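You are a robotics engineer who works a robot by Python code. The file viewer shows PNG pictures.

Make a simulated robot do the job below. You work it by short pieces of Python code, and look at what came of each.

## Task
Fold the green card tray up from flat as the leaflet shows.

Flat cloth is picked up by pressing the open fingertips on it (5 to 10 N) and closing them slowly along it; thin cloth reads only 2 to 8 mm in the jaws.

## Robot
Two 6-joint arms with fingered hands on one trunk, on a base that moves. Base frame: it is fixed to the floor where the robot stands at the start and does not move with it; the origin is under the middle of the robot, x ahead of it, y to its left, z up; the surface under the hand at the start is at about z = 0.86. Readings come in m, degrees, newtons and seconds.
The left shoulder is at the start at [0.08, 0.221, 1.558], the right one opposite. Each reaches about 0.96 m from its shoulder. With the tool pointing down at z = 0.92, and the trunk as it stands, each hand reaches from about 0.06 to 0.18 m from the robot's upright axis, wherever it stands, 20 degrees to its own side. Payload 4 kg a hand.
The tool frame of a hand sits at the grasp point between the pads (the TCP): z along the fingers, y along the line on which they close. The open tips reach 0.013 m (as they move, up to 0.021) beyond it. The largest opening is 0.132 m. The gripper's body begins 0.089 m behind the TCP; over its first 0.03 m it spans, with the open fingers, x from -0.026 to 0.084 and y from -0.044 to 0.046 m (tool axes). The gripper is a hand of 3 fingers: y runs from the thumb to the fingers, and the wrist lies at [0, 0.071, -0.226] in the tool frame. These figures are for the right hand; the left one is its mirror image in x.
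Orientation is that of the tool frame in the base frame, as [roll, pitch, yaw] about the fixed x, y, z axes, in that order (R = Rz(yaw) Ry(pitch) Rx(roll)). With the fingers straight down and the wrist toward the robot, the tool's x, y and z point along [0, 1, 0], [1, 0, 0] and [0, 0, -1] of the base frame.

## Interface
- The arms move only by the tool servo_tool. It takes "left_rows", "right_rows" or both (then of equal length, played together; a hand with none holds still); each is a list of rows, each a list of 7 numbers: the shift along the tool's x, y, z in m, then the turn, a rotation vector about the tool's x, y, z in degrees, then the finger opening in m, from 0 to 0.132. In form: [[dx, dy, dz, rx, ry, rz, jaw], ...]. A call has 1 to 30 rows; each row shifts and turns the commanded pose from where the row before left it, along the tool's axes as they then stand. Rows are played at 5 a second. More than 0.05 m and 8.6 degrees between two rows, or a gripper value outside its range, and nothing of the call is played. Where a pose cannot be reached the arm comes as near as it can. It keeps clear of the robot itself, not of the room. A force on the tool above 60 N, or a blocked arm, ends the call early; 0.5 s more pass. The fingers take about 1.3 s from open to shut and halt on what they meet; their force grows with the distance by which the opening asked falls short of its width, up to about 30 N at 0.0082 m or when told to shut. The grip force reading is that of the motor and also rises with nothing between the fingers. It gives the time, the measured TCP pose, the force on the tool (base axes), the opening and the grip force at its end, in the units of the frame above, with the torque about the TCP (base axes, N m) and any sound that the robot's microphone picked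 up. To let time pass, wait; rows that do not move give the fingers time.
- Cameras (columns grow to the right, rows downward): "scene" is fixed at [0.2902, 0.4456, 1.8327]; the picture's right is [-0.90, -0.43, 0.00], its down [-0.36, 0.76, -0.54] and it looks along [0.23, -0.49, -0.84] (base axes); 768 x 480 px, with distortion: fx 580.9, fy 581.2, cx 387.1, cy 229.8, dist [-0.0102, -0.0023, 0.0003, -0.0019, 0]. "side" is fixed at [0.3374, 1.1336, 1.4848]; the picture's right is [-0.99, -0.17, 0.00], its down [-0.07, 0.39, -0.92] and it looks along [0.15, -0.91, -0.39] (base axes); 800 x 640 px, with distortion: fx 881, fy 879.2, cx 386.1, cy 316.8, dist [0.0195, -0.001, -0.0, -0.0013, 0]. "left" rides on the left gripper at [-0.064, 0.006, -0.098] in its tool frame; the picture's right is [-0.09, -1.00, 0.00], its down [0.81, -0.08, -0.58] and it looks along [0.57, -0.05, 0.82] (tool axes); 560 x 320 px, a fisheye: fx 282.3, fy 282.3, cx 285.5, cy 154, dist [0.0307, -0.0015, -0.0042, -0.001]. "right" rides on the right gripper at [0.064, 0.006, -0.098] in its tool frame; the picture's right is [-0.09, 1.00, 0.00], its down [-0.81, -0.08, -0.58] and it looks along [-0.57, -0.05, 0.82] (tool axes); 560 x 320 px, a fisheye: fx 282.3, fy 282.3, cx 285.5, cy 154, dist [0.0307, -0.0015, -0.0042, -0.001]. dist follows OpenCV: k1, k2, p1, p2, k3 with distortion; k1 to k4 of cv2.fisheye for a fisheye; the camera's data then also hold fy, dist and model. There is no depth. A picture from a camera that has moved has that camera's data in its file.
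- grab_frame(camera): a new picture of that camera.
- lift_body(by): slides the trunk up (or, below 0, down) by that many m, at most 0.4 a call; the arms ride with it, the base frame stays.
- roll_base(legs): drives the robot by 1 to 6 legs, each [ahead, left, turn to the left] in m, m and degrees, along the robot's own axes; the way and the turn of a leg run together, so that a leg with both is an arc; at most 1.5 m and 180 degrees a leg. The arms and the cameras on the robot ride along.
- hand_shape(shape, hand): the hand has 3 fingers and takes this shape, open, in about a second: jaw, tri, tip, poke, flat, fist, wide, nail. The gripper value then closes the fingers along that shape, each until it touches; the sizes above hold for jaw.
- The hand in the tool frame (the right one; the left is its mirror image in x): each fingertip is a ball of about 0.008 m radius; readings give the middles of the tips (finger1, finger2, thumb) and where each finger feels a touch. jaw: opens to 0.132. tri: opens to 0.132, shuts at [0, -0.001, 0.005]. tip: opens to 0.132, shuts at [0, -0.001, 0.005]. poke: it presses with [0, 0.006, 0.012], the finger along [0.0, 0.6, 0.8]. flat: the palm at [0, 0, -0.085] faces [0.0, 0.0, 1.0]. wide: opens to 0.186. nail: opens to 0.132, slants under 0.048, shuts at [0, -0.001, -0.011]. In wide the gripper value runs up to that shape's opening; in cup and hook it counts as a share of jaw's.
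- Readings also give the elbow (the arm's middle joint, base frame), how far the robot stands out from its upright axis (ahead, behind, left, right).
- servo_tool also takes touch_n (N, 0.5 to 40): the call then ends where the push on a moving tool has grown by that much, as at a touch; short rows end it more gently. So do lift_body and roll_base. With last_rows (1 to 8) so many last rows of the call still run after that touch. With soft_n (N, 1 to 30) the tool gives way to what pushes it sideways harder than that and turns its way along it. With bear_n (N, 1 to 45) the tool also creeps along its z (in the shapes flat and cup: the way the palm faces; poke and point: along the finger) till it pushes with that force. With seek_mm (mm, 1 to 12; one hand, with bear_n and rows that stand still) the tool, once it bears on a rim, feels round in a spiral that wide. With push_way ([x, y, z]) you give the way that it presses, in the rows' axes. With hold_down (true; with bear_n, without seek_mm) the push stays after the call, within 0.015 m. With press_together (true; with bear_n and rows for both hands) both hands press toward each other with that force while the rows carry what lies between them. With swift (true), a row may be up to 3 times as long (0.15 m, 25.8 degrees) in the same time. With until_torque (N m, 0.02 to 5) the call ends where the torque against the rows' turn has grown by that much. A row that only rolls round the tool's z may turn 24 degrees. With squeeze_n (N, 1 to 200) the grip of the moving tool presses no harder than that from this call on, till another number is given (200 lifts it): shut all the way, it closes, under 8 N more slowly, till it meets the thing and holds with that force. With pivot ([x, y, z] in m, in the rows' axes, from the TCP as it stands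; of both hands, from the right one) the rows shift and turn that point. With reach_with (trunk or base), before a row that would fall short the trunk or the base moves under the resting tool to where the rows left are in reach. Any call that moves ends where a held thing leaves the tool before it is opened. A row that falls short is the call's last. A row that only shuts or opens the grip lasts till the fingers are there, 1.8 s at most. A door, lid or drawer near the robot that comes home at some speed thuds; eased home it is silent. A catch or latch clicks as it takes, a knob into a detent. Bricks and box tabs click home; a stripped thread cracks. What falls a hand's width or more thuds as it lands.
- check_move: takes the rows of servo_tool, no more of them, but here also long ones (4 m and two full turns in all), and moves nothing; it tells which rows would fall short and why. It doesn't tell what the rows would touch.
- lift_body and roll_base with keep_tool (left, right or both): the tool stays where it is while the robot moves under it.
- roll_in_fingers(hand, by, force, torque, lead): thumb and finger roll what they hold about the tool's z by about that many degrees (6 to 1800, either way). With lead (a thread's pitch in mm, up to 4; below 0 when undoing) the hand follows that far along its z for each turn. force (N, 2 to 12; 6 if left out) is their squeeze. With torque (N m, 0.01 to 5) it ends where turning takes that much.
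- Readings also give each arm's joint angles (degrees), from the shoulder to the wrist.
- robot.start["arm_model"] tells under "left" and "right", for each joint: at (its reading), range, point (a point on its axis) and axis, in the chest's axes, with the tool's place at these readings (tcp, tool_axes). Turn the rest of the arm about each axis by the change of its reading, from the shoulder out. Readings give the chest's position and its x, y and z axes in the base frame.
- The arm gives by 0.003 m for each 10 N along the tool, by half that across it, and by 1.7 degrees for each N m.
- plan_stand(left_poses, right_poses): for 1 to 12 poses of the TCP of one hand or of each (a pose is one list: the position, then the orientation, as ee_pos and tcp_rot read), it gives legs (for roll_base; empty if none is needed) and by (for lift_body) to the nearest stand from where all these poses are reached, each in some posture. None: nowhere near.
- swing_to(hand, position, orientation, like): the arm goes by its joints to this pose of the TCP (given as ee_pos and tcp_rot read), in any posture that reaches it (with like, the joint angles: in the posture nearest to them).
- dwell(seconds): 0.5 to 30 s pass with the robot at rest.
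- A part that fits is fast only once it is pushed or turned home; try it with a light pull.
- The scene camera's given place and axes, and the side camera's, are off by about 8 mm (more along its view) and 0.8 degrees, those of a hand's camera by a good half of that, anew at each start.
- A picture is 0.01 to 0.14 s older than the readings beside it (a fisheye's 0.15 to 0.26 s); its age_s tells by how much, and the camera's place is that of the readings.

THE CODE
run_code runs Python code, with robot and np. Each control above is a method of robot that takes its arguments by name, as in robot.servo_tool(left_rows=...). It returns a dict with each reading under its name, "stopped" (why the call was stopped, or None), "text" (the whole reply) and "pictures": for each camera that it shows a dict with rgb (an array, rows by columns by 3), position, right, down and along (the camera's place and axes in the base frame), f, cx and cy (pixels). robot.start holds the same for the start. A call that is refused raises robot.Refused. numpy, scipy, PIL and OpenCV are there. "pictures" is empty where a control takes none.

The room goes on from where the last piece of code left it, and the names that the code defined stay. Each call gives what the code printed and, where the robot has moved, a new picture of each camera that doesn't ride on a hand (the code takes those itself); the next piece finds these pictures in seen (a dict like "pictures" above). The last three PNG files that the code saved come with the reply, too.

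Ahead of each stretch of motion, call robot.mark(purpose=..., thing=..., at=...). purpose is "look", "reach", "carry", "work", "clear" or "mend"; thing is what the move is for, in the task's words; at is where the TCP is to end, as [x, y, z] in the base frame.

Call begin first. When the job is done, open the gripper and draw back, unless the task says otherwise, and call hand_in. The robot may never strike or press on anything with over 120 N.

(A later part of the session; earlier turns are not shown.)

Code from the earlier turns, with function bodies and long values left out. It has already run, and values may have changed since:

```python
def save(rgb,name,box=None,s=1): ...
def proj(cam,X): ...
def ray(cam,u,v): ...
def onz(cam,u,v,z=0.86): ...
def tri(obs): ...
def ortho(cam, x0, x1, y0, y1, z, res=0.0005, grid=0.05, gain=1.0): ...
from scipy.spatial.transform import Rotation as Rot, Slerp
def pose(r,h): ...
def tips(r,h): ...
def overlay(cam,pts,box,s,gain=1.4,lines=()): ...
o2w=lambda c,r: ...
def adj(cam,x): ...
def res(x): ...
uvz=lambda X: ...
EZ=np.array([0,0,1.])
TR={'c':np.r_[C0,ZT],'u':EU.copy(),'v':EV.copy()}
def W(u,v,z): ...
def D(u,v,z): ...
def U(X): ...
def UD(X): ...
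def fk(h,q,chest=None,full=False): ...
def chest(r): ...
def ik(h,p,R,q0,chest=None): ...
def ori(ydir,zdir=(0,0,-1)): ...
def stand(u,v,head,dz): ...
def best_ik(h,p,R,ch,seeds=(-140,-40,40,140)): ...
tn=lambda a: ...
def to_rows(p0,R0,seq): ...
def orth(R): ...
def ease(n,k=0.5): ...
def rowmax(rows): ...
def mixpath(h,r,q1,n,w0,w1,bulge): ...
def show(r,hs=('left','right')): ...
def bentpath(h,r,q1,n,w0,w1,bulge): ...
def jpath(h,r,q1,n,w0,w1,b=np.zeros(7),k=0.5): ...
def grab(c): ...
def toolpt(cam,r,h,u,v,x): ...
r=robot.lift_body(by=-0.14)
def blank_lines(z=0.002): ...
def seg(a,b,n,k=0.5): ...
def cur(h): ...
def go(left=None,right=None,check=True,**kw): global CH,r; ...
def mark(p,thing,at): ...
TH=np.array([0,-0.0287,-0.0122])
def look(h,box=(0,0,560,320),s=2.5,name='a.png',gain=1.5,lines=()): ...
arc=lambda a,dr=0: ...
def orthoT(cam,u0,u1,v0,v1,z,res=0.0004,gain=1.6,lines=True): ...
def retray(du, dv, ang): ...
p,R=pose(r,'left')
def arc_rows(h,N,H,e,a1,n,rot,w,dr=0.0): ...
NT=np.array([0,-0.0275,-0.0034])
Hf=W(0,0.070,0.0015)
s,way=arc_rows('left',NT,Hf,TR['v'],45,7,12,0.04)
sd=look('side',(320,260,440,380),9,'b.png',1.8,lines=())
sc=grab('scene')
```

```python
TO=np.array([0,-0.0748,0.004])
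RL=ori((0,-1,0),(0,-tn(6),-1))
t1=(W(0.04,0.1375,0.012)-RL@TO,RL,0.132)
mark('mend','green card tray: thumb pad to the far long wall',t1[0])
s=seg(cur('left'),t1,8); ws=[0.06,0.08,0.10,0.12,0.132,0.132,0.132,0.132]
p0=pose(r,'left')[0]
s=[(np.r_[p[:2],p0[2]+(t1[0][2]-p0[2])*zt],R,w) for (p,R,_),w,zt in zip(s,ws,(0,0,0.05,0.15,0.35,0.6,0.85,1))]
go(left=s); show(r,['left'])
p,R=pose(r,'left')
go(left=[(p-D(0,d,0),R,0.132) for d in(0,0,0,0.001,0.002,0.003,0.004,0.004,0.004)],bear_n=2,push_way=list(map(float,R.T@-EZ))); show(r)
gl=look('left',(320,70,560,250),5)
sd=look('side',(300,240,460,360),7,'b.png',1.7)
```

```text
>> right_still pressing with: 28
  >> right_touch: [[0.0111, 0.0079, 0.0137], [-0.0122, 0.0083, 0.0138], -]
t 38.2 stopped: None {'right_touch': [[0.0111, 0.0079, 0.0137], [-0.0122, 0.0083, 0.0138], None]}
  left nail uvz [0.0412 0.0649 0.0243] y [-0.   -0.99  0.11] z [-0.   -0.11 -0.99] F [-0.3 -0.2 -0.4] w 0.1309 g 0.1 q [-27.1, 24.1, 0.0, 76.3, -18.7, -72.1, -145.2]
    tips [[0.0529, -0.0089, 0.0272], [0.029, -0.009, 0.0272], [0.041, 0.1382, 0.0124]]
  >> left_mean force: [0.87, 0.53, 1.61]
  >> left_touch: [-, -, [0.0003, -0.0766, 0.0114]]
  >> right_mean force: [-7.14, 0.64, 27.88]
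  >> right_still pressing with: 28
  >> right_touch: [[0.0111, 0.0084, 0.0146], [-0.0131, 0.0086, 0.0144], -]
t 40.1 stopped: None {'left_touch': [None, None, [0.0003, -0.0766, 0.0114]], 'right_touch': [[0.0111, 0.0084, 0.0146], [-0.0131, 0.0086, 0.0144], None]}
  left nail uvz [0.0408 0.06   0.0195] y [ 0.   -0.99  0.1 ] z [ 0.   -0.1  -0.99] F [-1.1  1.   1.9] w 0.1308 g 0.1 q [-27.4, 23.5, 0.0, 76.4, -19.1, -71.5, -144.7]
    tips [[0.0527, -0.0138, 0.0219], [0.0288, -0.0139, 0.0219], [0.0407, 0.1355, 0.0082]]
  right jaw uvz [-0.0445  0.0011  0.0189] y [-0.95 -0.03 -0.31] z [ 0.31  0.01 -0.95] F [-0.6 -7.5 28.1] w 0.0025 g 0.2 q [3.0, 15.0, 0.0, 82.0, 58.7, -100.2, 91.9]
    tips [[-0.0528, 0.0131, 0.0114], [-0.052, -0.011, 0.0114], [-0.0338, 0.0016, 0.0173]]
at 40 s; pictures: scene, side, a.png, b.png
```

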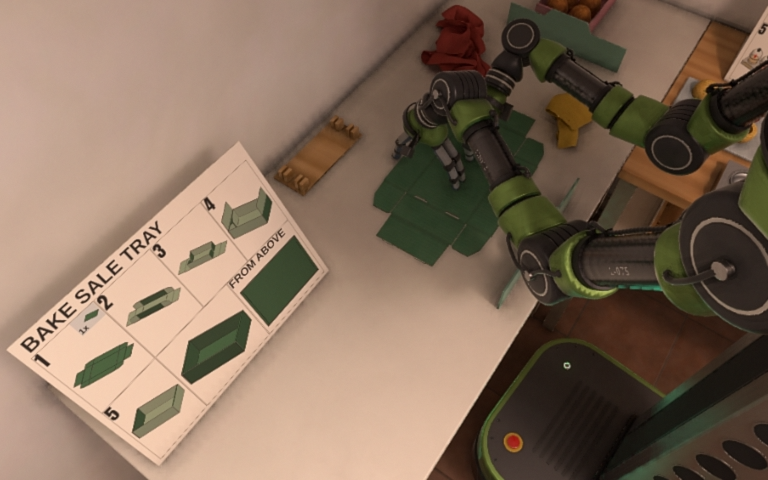

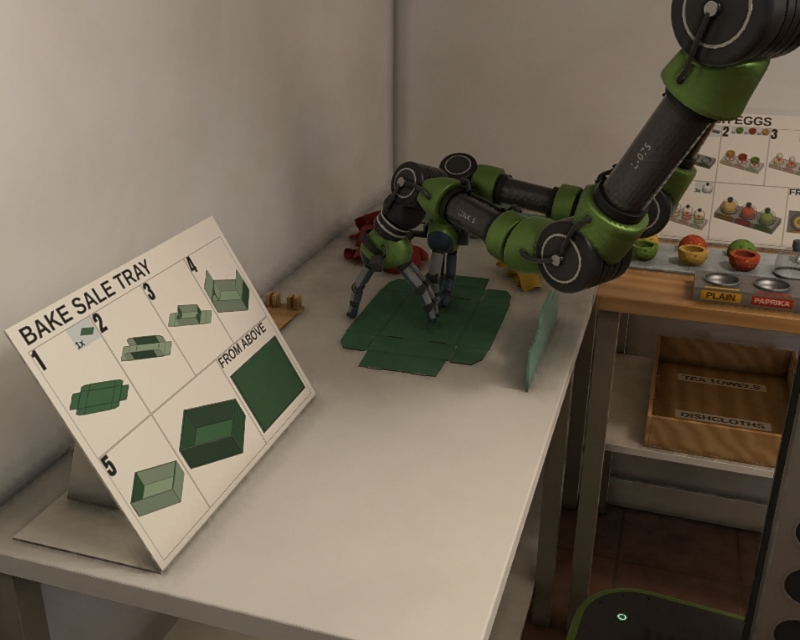

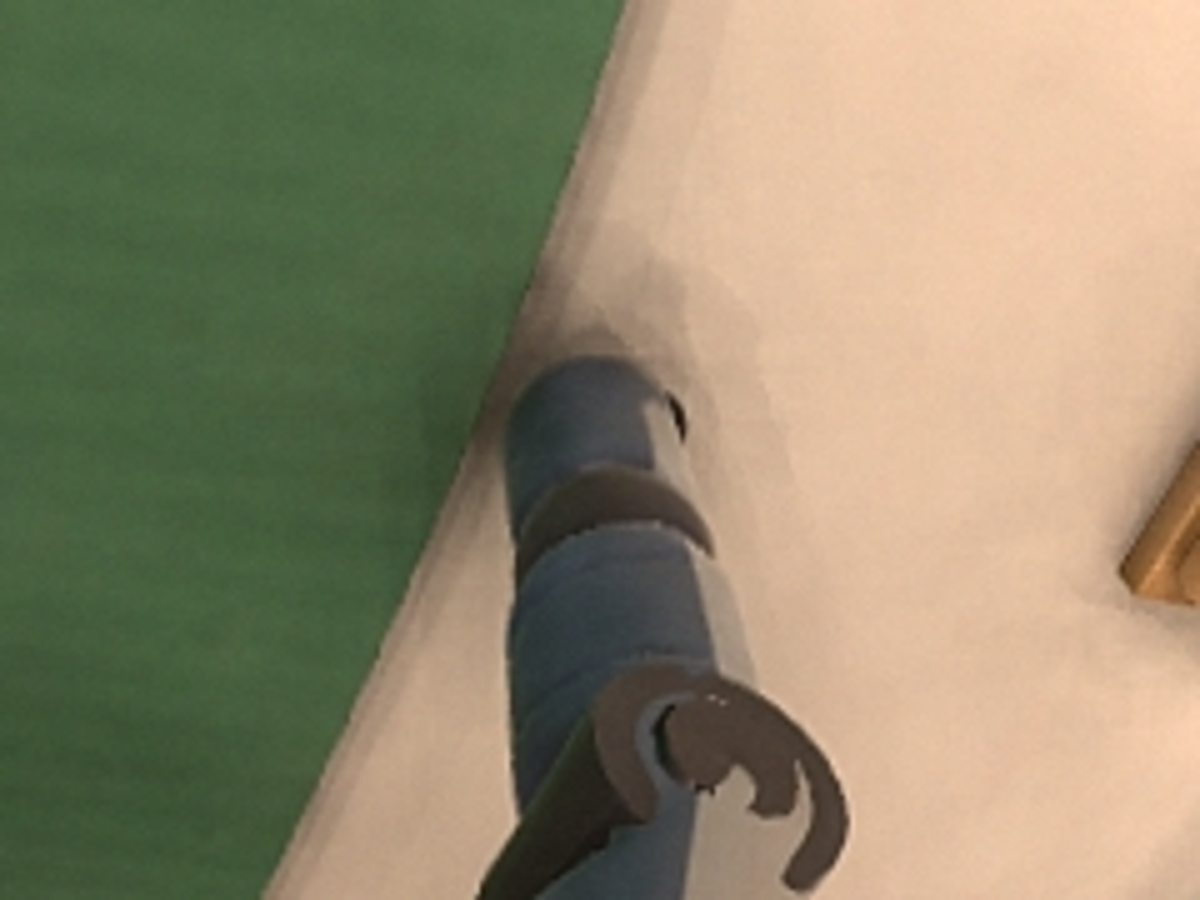

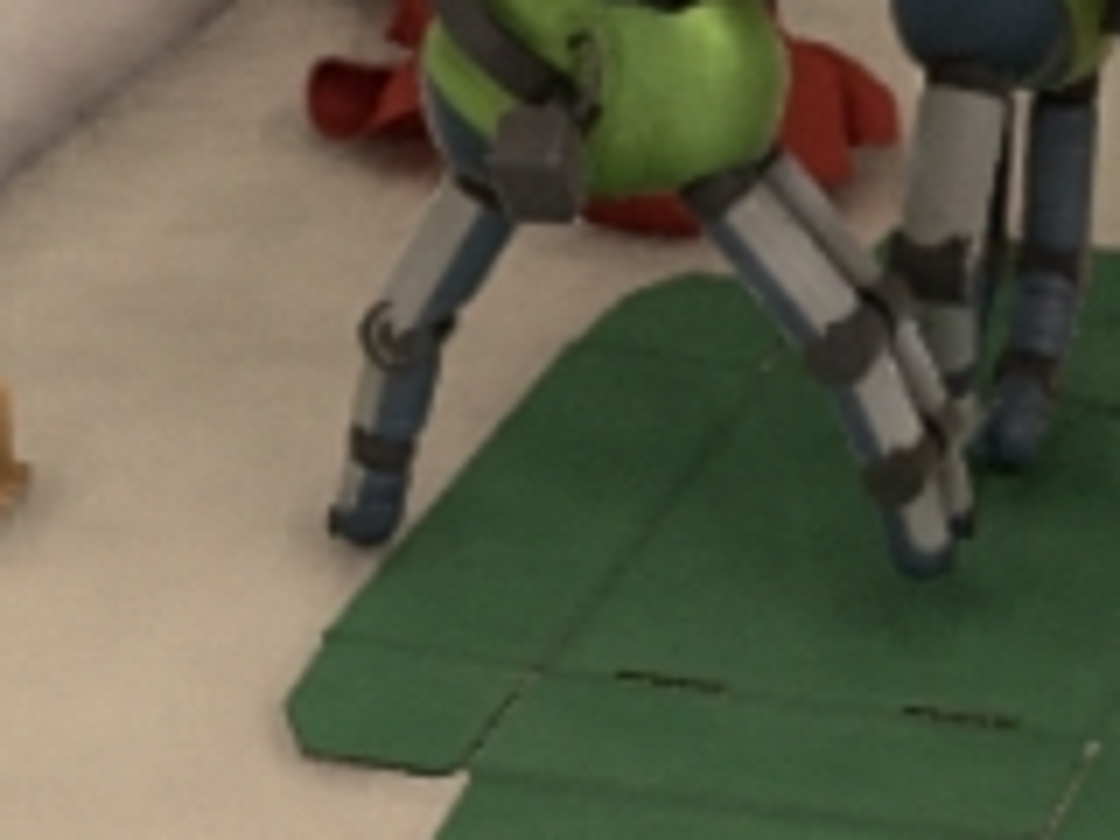

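```python
p,R=pose(r,'left'); NP=np.array([0,-0.0695,0.009])
c=p+R@NP; ax=np.cross(TR['v'],EZ); s=[]
for z,dv,rot in((0,0.0015,0),(0,0.003,0),(0,0.003,0),(0,0.003,0),(0,0.003,0),(0.001,0.003,2),(0.002,0.003,4),(0.0035,0.003,6.5),(0.005,0.003,9),(0.007,0.0033,11.5),(0.009,0.0037,14),(0.012,0.0042,16.5),(0.015,0.005,19)):
    Rn=Rot.from_rotvec(-ax*np.radians(rot)).as_matrix()@R; s.append((c+D(0,-dv,z)-Rn@NP,Rn,0.132))
mark('work','green card tray: fold the far long wall up',s[-1][0])
go(left=s,bear_n=8,push_way=list(map(float,R.T@-TR['v']))); show(r)
gl=look('left',(320,70,560,250),5)
sd=look('side',(300,240,460,360),7,'b.png',1.7)
```

```text
>> right_still pressing with: 28
  >> right_touch: [[0.0117, 0.0078, 0.0133], [-0.012, 0.0081, 0.0143], -]
t 43.4 stopped: None {'right_touch': [[0.0117, 0.0078, 0.0133], [-0.012, 0.0081, 0.0143], None]}
  left nail uvz [0.0399 0.046  0.0564] y [-0.   -0.91  0.42] z [-0.   -0.42 -0.91] F [ 0.6 -0.5  0.4] w 0.1309 g 0.0 q [-23.8, 33.7, 0.0, 66.5, -7.3, -87.3, -150.2]
    tips [[0.0516, -0.0228, 0.083], [0.0277, -0.0228, 0.0831], [0.0397, 0.112, 0.0212]]
  right jaw uvz [-0.0454  0.0006  0.0178] y [-0.95 -0.03 -0.31] z [ 0.31  0.01 -0.95] F [-0.8 -7.6 28. ] w 0.0023 g 0.1 q [3.0, 15.0, 0.0, 82.0, 58.7, -100.3, 91.9]
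    tips [[-0.0526, 0.0123, 0.0104], [-0.0519, -0.0113, 0.0104], [-0.0346, 0.0012, 0.0162]]
at 43 s; pictures: scene, side, a.png, b.png
```

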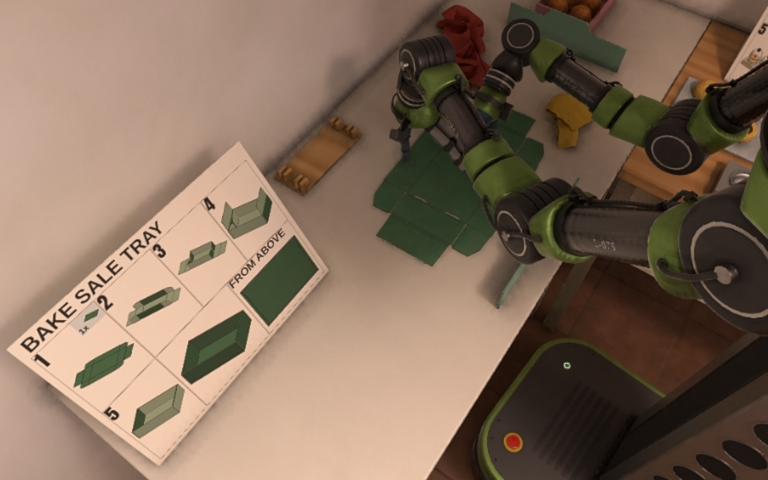

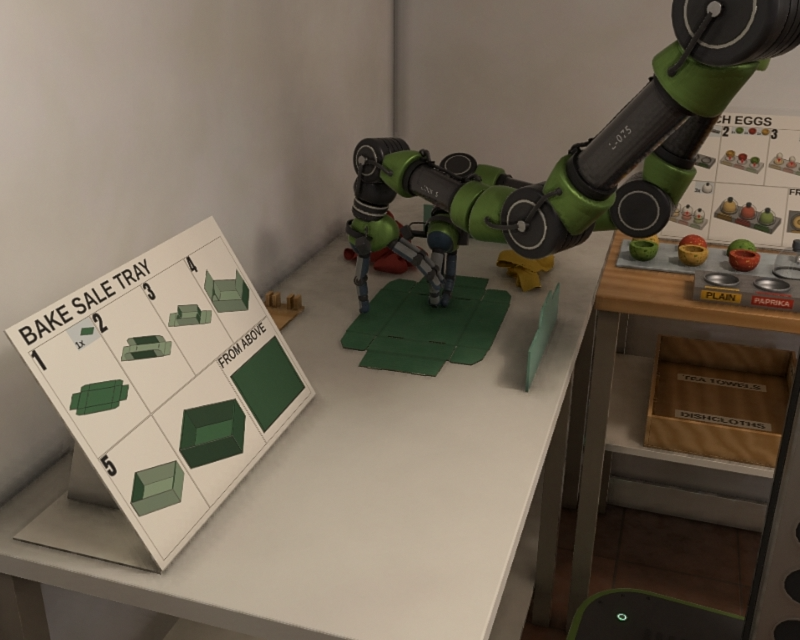

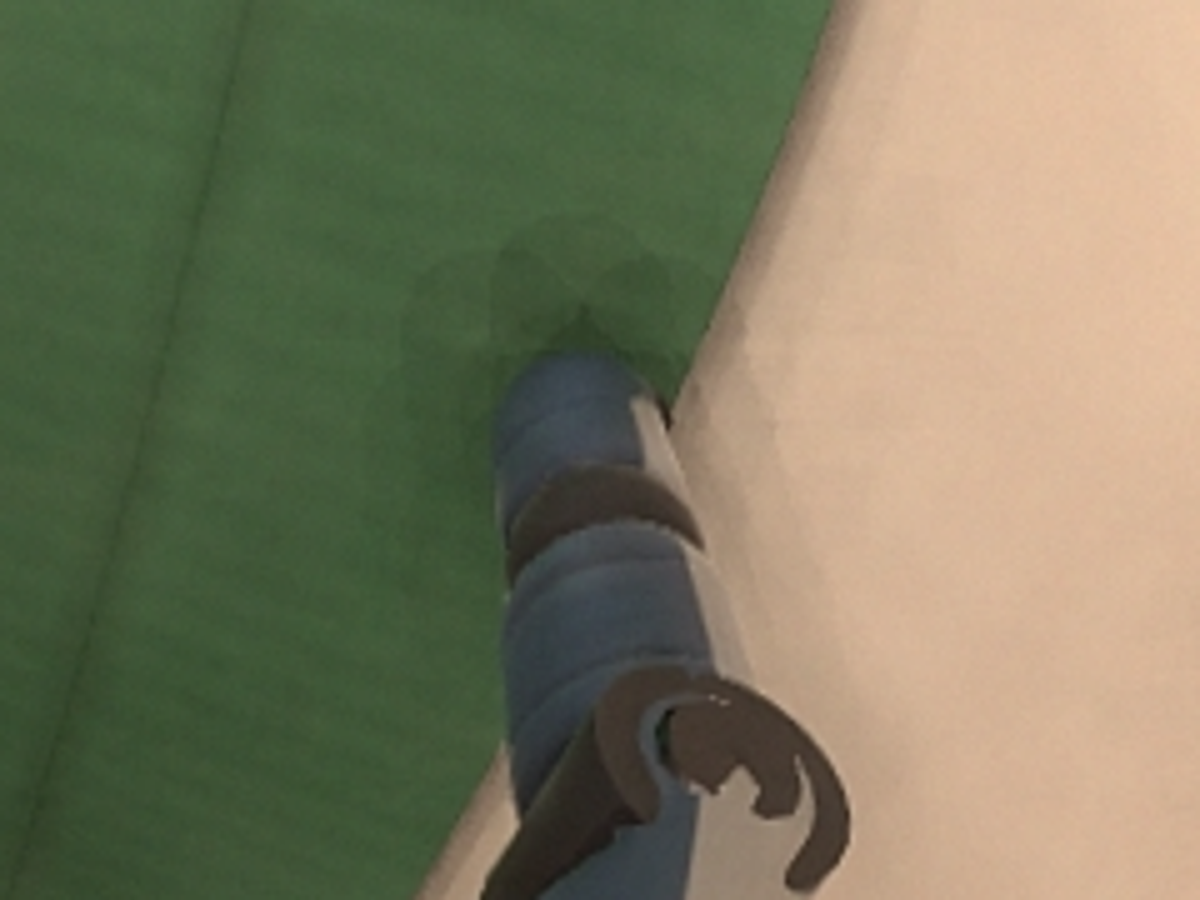

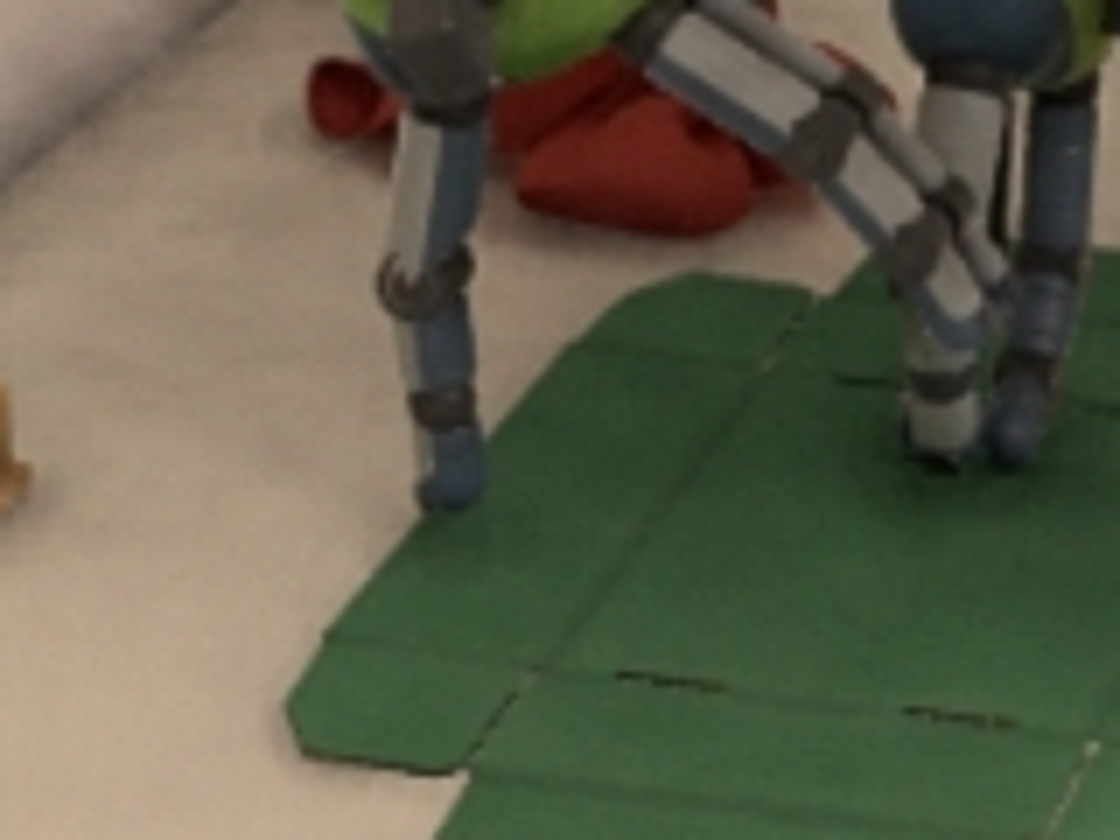

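```python
mark('mend','green card tray: hold the floor harder',pose(r,'right')[0])
p,R=pose(r,'right')
go(right=[(p,R,0.003)]*3,bear_n=36,hold_down=True,push_way=list(map(float,R.T@-EZ)))
RL=ori((0,-1,0),(0,-tn(18),-1))
t1=(W(0.03,0.1335,0.0122)-RL@TH,RL,0.04)
mark('mend','green card tray: nail to the far long wall',t1[0])
s=seg(cur('left'),t1,8); ws=[0.11,0.09,0.07,0.05,0.04,0.04,0.04,0.04]
p0=pose(r,'left')[0]
s=[(np.r_[p[:2],p0[2]+(t1[0][2]-p0[2])*zt],R,w) for (p,R,_),w,zt in zip(s,ws,(0,0.05,0.15,0.3,0.5,0.7,0.9,1))]
go(left=s); show(r,['left'])
p,R=pose(r,'left')
go(left=[(p-D(0,d,0),R,0.04) for d in(0,0,0,0.002,0.004,0.006,0.008,0.0095,0.011,0.011)],bear_n=5,push_way=list(map(float,R.T@-EZ))); show(r)
gl=look('left',(240,70,480,250),5)
```

```text
>> left_mean force: [0.15, -0.05, 0.0]
  >> right_mean force: [-7.41, -0.95, 32.2]
  >> right_still pressing with: 36
  >> right_touch: [[0.0111, 0.007, 0.0133], [-0.0118, 0.007, 0.0133], -]
  >> right_still pressing with: 36
  >> right_touch: [[0.0107, 0.0083, 0.0141], [-0.0124, 0.0076, 0.0142], -]
t 47.5 stopped: None {'right_touch': [[0.0107, 0.0083, 0.0141], [-0.0124, 0.0076, 0.0142], None]}
  left nail uvz [0.0295 0.1042 0.0098] y [-0.   -0.95  0.31] z [ 0.01 -0.31 -0.95] F [ 0.1 -0.9 -0.3] w 0.0397 g 0.1 q [-23.4, 40.8, 0.0, 46.5, -11.7, -68.6, -147.8]
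    tips [[0.0411, 0.0805, 0.0291], [0.0178, 0.0809, 0.0292], [0.0297, 0.1351, 0.0121]]
  >> left_touch: [-, -, [0.001, -0.0293, -0.0028]]
  >> right_still pressing with: 36
  >> right_touch: [[0.0107, 0.0081, 0.0143], [-0.0125, 0.0075, 0.0147], -]
t 49.7 stopped: None {'left_touch': [None, None, [0.001, -0.0293, -0.0028]], 'right_touch': [[0.0107, 0.0081, 0.0143], [-0.0125, 0.0075, 0.0147], None]}
  left nail uvz [0.0303 0.0958 0.0075] y [ 0.   -0.95  0.3 ] z [ 0.   -0.3  -0.95] F [0.6 4.4 5.3] w 0.0397 g 0.1 q [-23.9, 38.6, 0.0, 50.1, -12.0, -69.5, -147.3]
    tips [[0.042, 0.0719, 0.0264], [0.0187, 0.0722, 0.0267], [0.0305, 0.1274, 0.0098]]
  right jaw uvz [-0.0447  0.0026  0.0183] y [-0.95 -0.03 -0.31] z [ 0.31  0.01 -0.95] F [ 1.  -8.3 37. ] w 0.0022 g 0.1 q [3.0, 15.1, 0.0, 81.8, 58.8, -100.2, 91.7]
    tips [[-0.0534, 0.0145, 0.0111], [-0.0528, -0.0104, 0.01], [-0.034, 0.0032, 0.0167]]
at 50 s; pictures: scene, side, a.png
```

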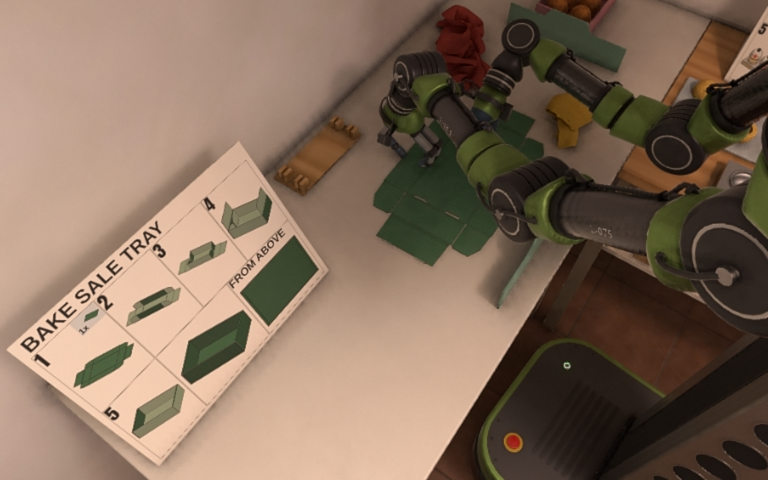

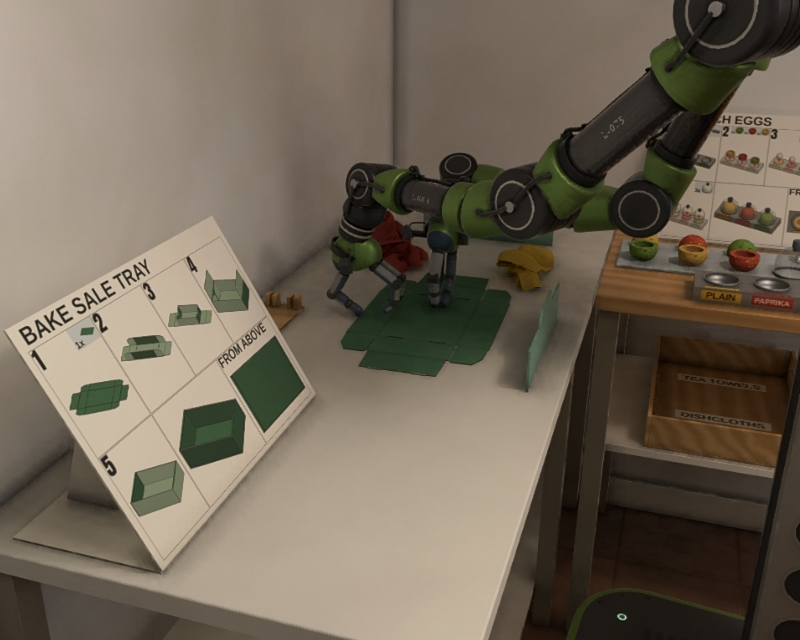

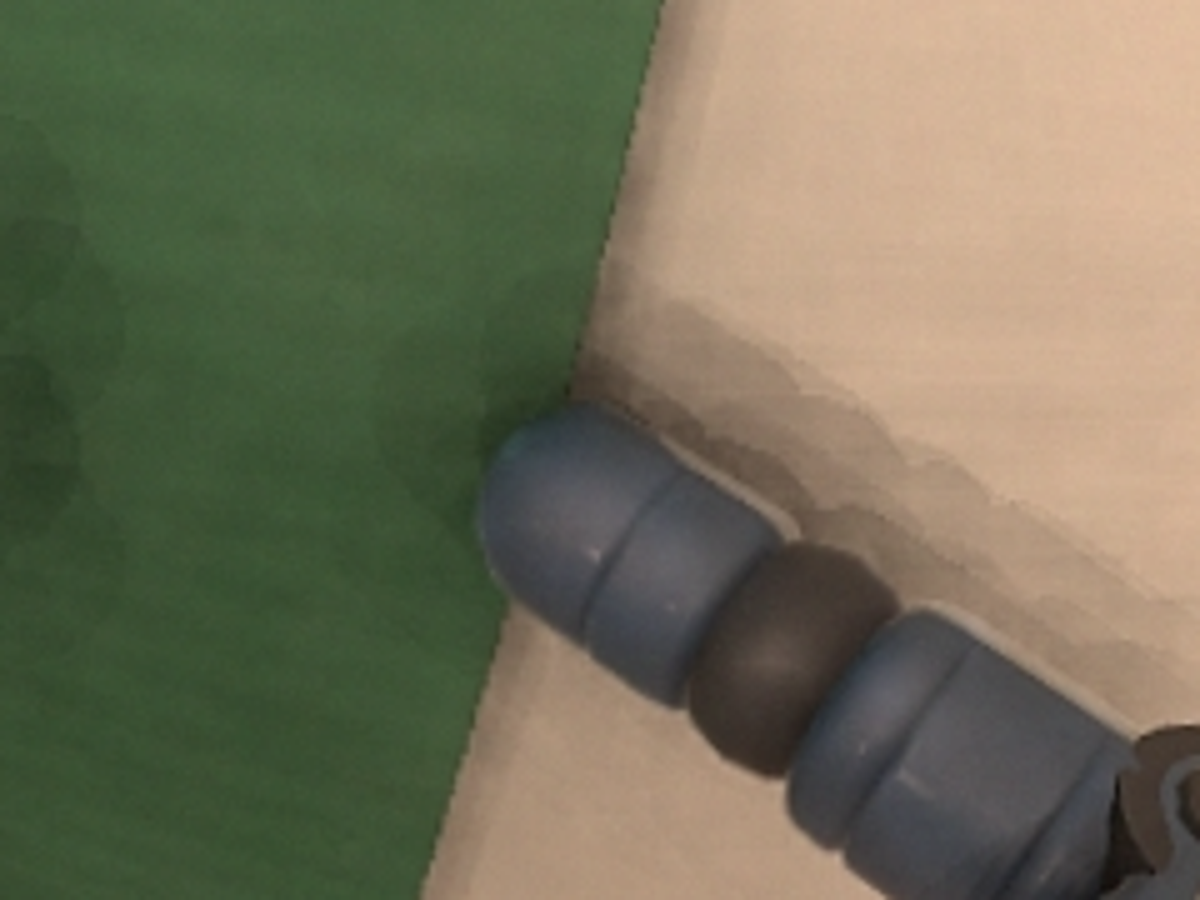

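```python
def swing_rows(h,N,H,e,angs,co,w,pre=()):
    p,R=pose(r,h); c=p+R@N; x=(c-H)@e; z=(c-H)[2]; a0=np.degrees(np.arctan2(z,x)); rad=np.hypot(x,z)
    ax=np.cross(e,EZ); base=c-x*e-z*EZ; seq=[]; print('from %.1f deg, radius %.4f'%(a0,rad))
    dr=0
    for dr in pre: seq.append((p-e*dr,R,w))
    for a in angs:
        Rn=Rot.from_rotvec(ax*np.radians(co*(a-a0))).as_matrix()@R; b=np.radians(a)
        seq.append((base+(rad-dr)*(np.cos(b)*e+np.sin(b)*EZ)-Rn@N,Rn,w))
    return seq
s=swing_rows('left',NT,Hf,TR['v'],[0.5,2,4,7,10.5,14.5,18.5,23,27.5,32,36.5,41,45.5,49.5,53,55,55,55],0.85,0.04,pre=(0.001,0.0015,0.0015,0.0015))
mark('work','green card tray: fold the far long wall up',s[-1][0])
R=pose(r,'left')[1]
go(left=s,bear_n=14,push_way=list(map(float,R.T@-TR['v']))); show(r)
gl=look('left',(140,40,480,280),4)
sd=look('side',(300,240,460,360),7,'b.png',1.7)
```

```text
from 1.1 deg, radius 0.0531
  >> left_mean force: [7.16, 0.22, 6.13]
  >> left_touch: [-, -, [0.0017, -0.0277, -0.0016]]
  >> right_mean force: [-7.95, 1.28, 36.37]
  >> right_still pressing with: 36
  >> right_touch: [[0.011, 0.008, 0.015], [-0.0122, 0.0073, 0.0151], -]
t 54.8 stopped: None {'left_touch': [None, None, [0.0017, -0.0277, -0.0016]], 'right_touch': [[0.011, 0.008, 0.015], [-0.0122, 0.0073, 0.0151], None]}
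  left nail uvz [0.0318 0.078  0.0319] y [-0.01 -0.88 -0.47] z [ 0.    0.47 -0.88] F [1.9 7.1 4.7] w 0.0391 g 0.1 q [-35.9, 11.1, 0.0, 85.1, -54.4, -50.5, -119.2]
    tips [[0.0433, 0.0477, 0.0281], [0.02, 0.0479, 0.0286], [0.0319, 0.0977, 0.0555]]
  right jaw uvz [-0.0451  0.0023  0.0185] y [-0.95 -0.03 -0.31] z [ 0.31  0.01 -0.95] F [-0.3 -8.2 36.1] w 0.0011 g 0.0 q [3.1, 15.2, 0.0, 81.8, 58.8, -100.4, 91.7]
    tips [[-0.0539, 0.0135, 0.0093], [-0.0525, -0.0095, 0.0096], [-0.0343, 0.0028, 0.0169]]
at 55 s; pictures: scene, side, a.png, b.png
```

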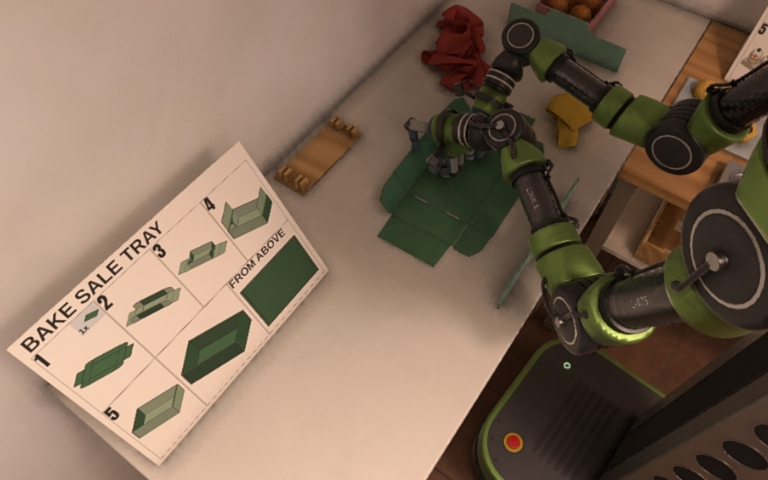

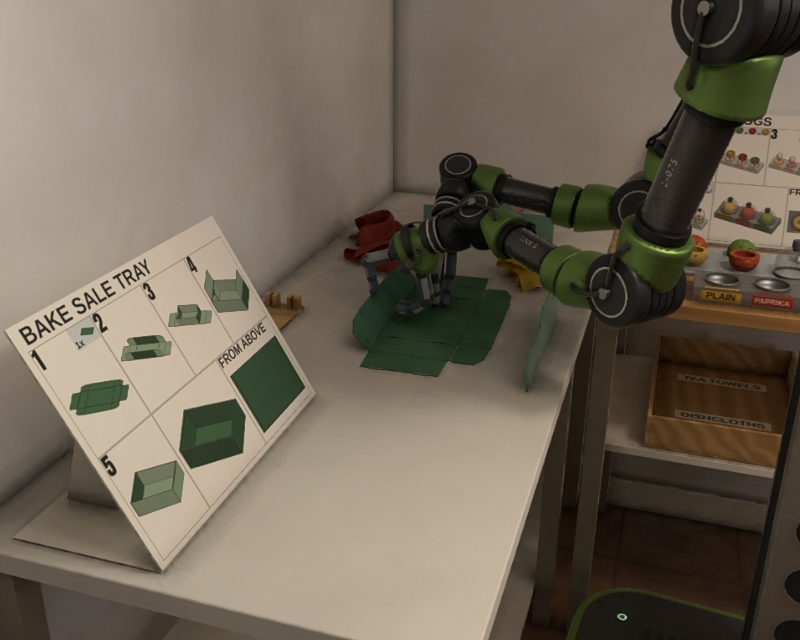

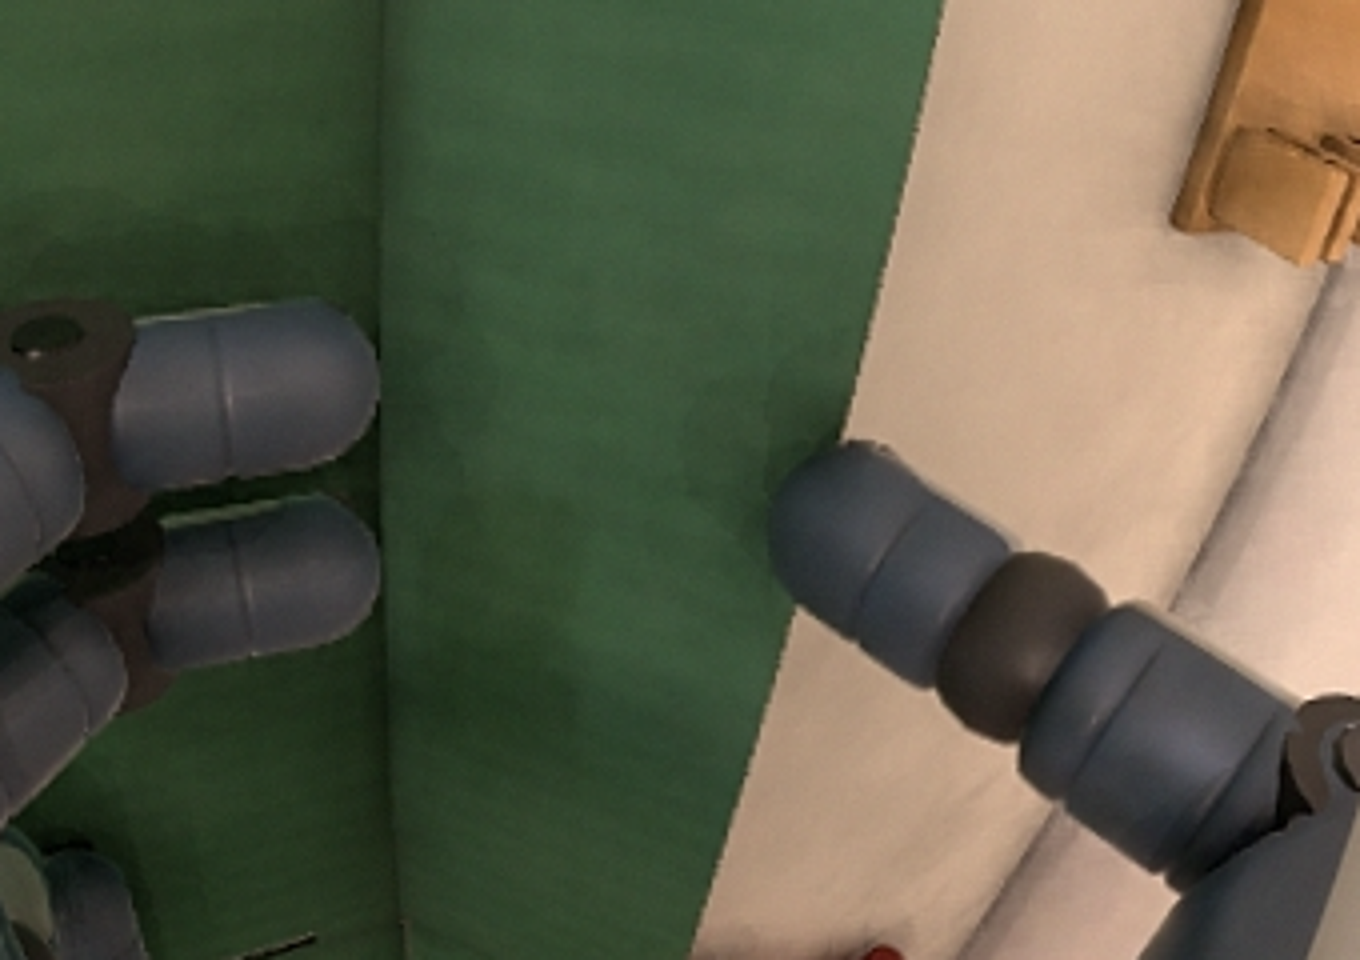

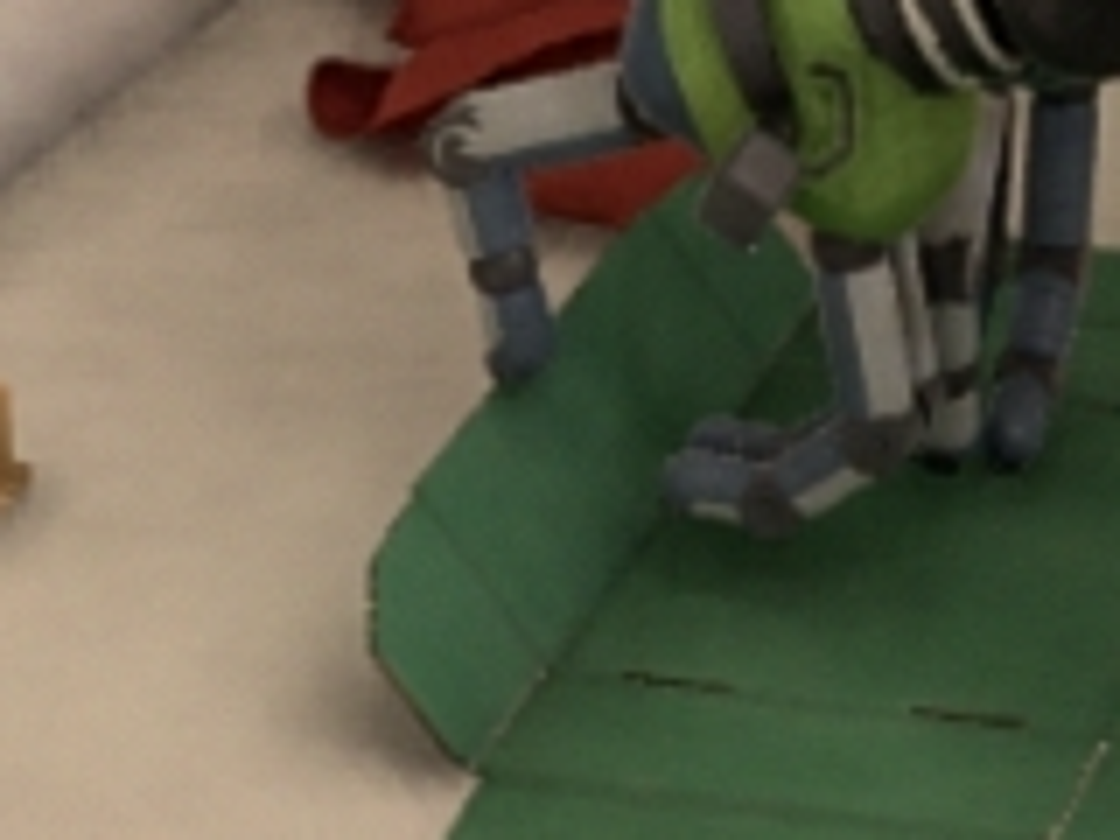

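```python
s=swing_rows('left',NT,Hf,TR['v'],[57,60,64,69,74,79,84,89,94,98,101,103,103,103],0.0,0.04,pre=(0.0005,0.001))
mark('work','green card tray: fold the far long wall up',s[-1][0])
R=pose(r,'left')[1]; a=np.radians(76)
go(left=s,bear_n=12,push_way=list(map(float,R.T@-(np.cos(a)*TR['v']+np.sin(a)*EZ)))); show(r)
gl=look('left',(140,40,480,280),4)
sd=look('side',(300,240,460,360),7,'b.png',1.7)
```

```text
from 56.5 deg, radius 0.0556
  >> left_mean force: [0.09, 0.66, 10.09]
  >> left_touch: [-, -, [-0.0008, -0.0325, -0.0003]]
  >> right_mean force: [-6.09, 0.62, 35.52]
  >> right_still pressing with: 36
  >> right_touch: [[0.0107, 0.008, 0.0142], [-0.0129, 0.008, 0.0143], -]
t 58.6 stopped: None {'left_touch': [None, None, [-0.0008, -0.0325, -0.0003]], 'right_touch': [[0.0107, 0.008, 0.0142], [-0.0129, 0.008, 0.0143], None]}
  left nail uvz [0.0295 0.0318 0.0416] y [-0.   -0.88 -0.48] z [-0.    0.48 -0.88] F [1.  0.3 9.8] w 0.0445 g 0.1 q [-40.1, 6.0, 0.0, 92.9, -55.7, -55.0, -118.6]
    tips [[0.0411, 0.0016, 0.0375], [0.0178, 0.0017, 0.038], [0.0296, 0.0545, 0.0666]]
  right jaw uvz [-0.0451  0.0023  0.0179] y [-0.95 -0.02 -0.31] z [ 0.31  0.01 -0.95] F [-0.3 -5.6 36. ] w 0.0025 g 0.1 q [3.1, 15.2, 0.0, 81.4, 58.8, -100.2, 91.3]
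    tips [[-0.0537, 0.0138, 0.0095], [-0.0514, -0.0098, 0.0102], [-0.0343, 0.0028, 0.0163]]
at 59 s; pictures: scene, side, a.png, b.png
```

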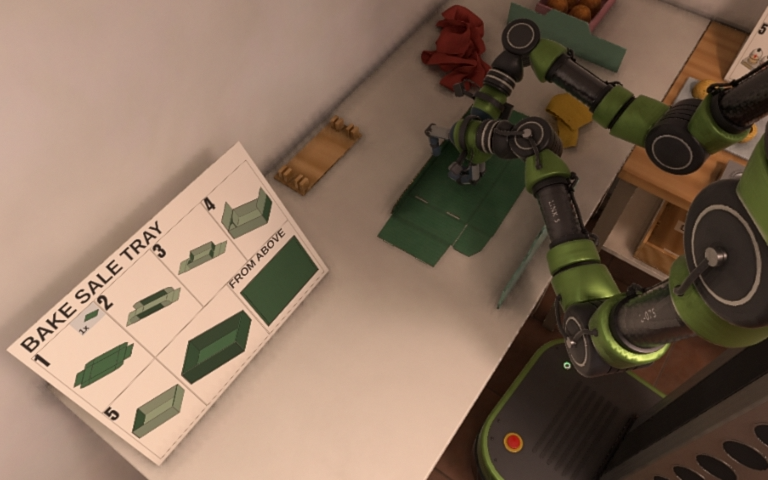

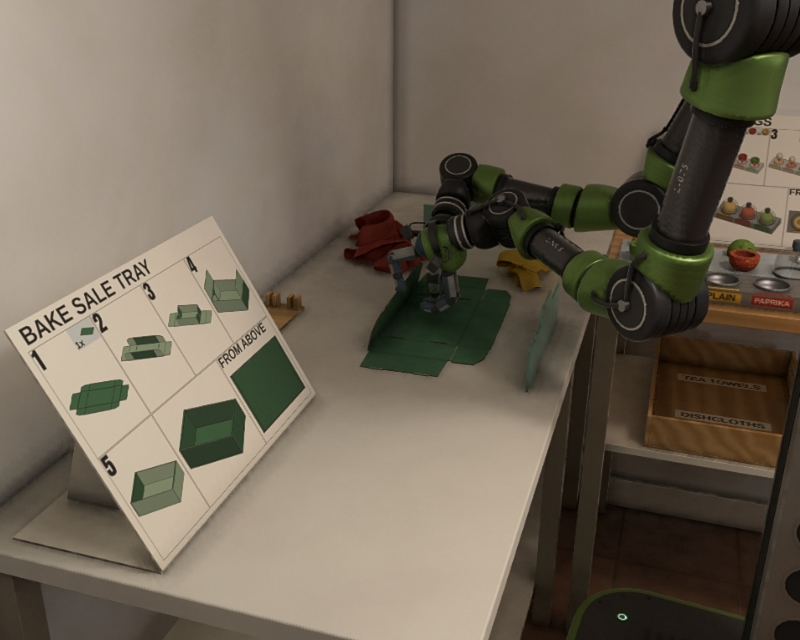

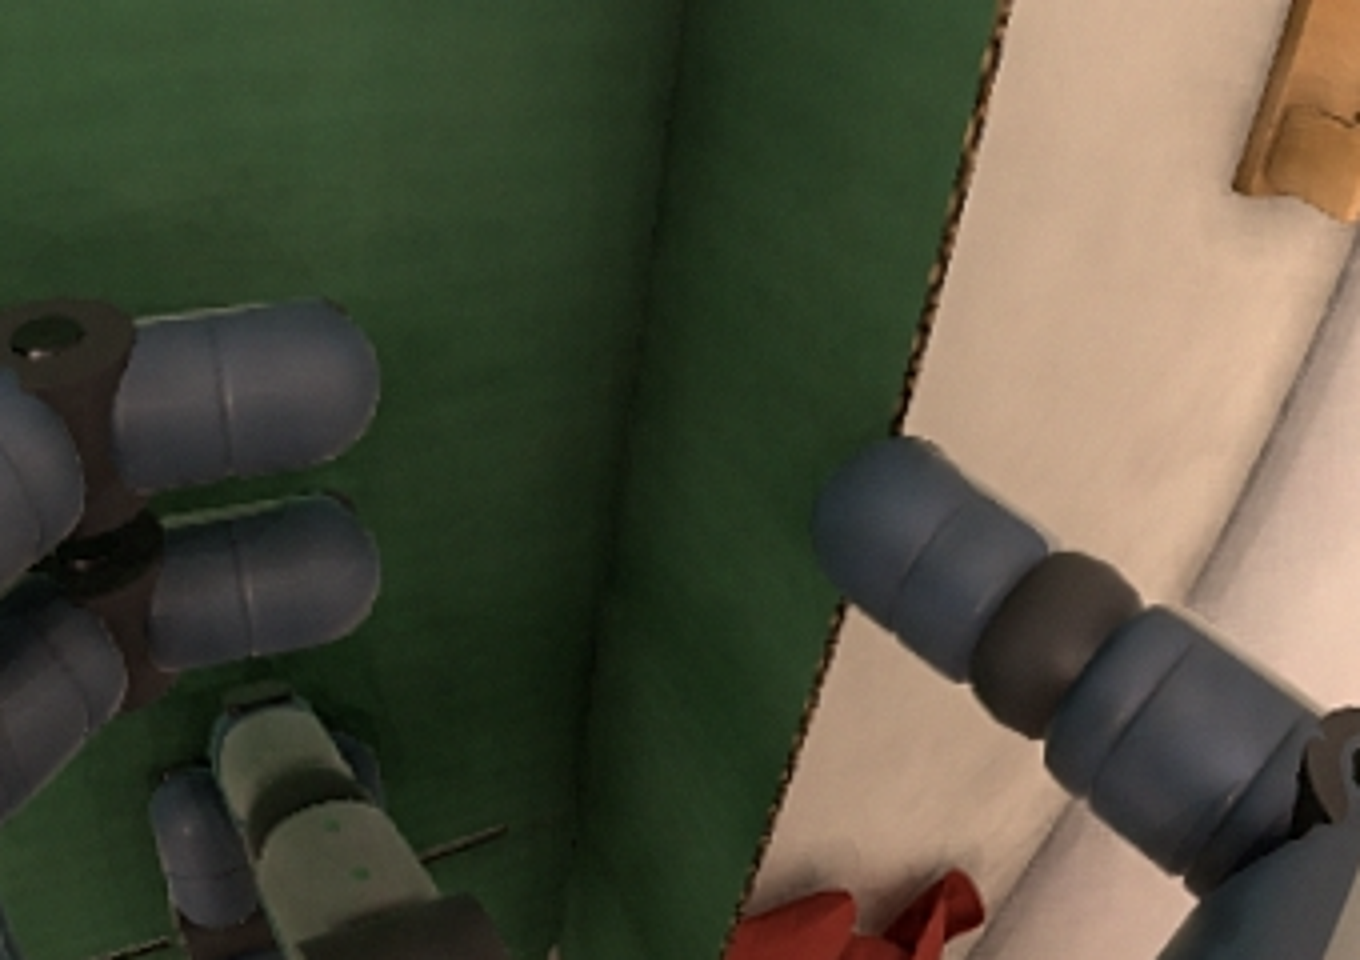

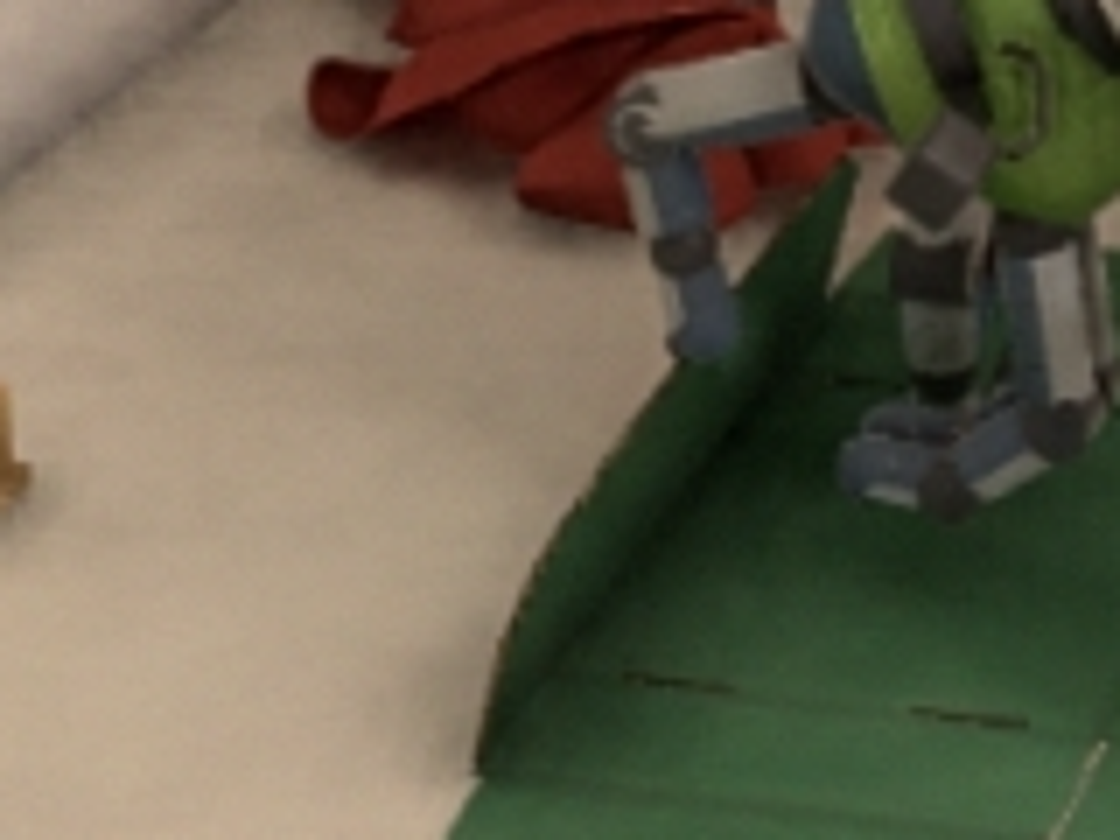

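```python
NT2=np.array([0,-0.0322,-0.001])
s=swing_rows('left',NT2,Hf,TR['v'],[98,95,92,90,90,90,90,90],0.0,0.04)
mark('work','green card tray: ease the far long wall to upright',s[-1][0])
go(left=s); show(r)
gl=look('left',(140,40,480,280),4)
sd=look('side',(300,240,460,360),7,'b.png',1.7)
```

```text
from 100.5 deg, radius 0.0574
  >> left_mean force: [1.41, -1.1, 9.79]
  >> left_touch: [-, -, [0.0, -0.0285, -0.002]]
  >> right_mean force: [-6.5, 1.28, 36.12]
  >> right_still pressing with: 36
  >> right_touch: [[0.0108, 0.0079, 0.0143], [-0.0127, 0.0077, 0.0145], -]
t 61.2 stopped: None {'left_touch': [None, None, [0.0, -0.0285, -0.002]], 'right_touch': [[0.0108, 0.0079, 0.0143], [-0.0127, 0.0077, 0.0145], None]}
  left nail uvz [0.0299 0.0431 0.0435] y [-0.   -0.88 -0.48] z [-0.    0.48 -0.88] F [-0.6  2.3 11.4] w 0.0399 g 0.0 q [-39.0, 7.1, 0.0, 91.7, -55.0, -54.1, -119.4]
    tips [[0.0415, 0.0128, 0.0395], [0.0182, 0.0129, 0.04], [0.0304, 0.0627, 0.0676]]
  right jaw uvz [-0.0452  0.0023  0.0179] y [-0.95 -0.02 -0.31] z [ 0.31  0.01 -0.95] F [ 0.4 -6.  36.2] w 0.0024 g 0.1 q [3.1, 15.3, 0.0, 81.4, 58.8, -100.3, 91.3]
    tips [[-0.0519, 0.014, 0.0099], [-0.0515, -0.0098, 0.0102], [-0.0344, 0.0028, 0.0163]]
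at 61 s; pictures: scene, side, a.png, b.png
```

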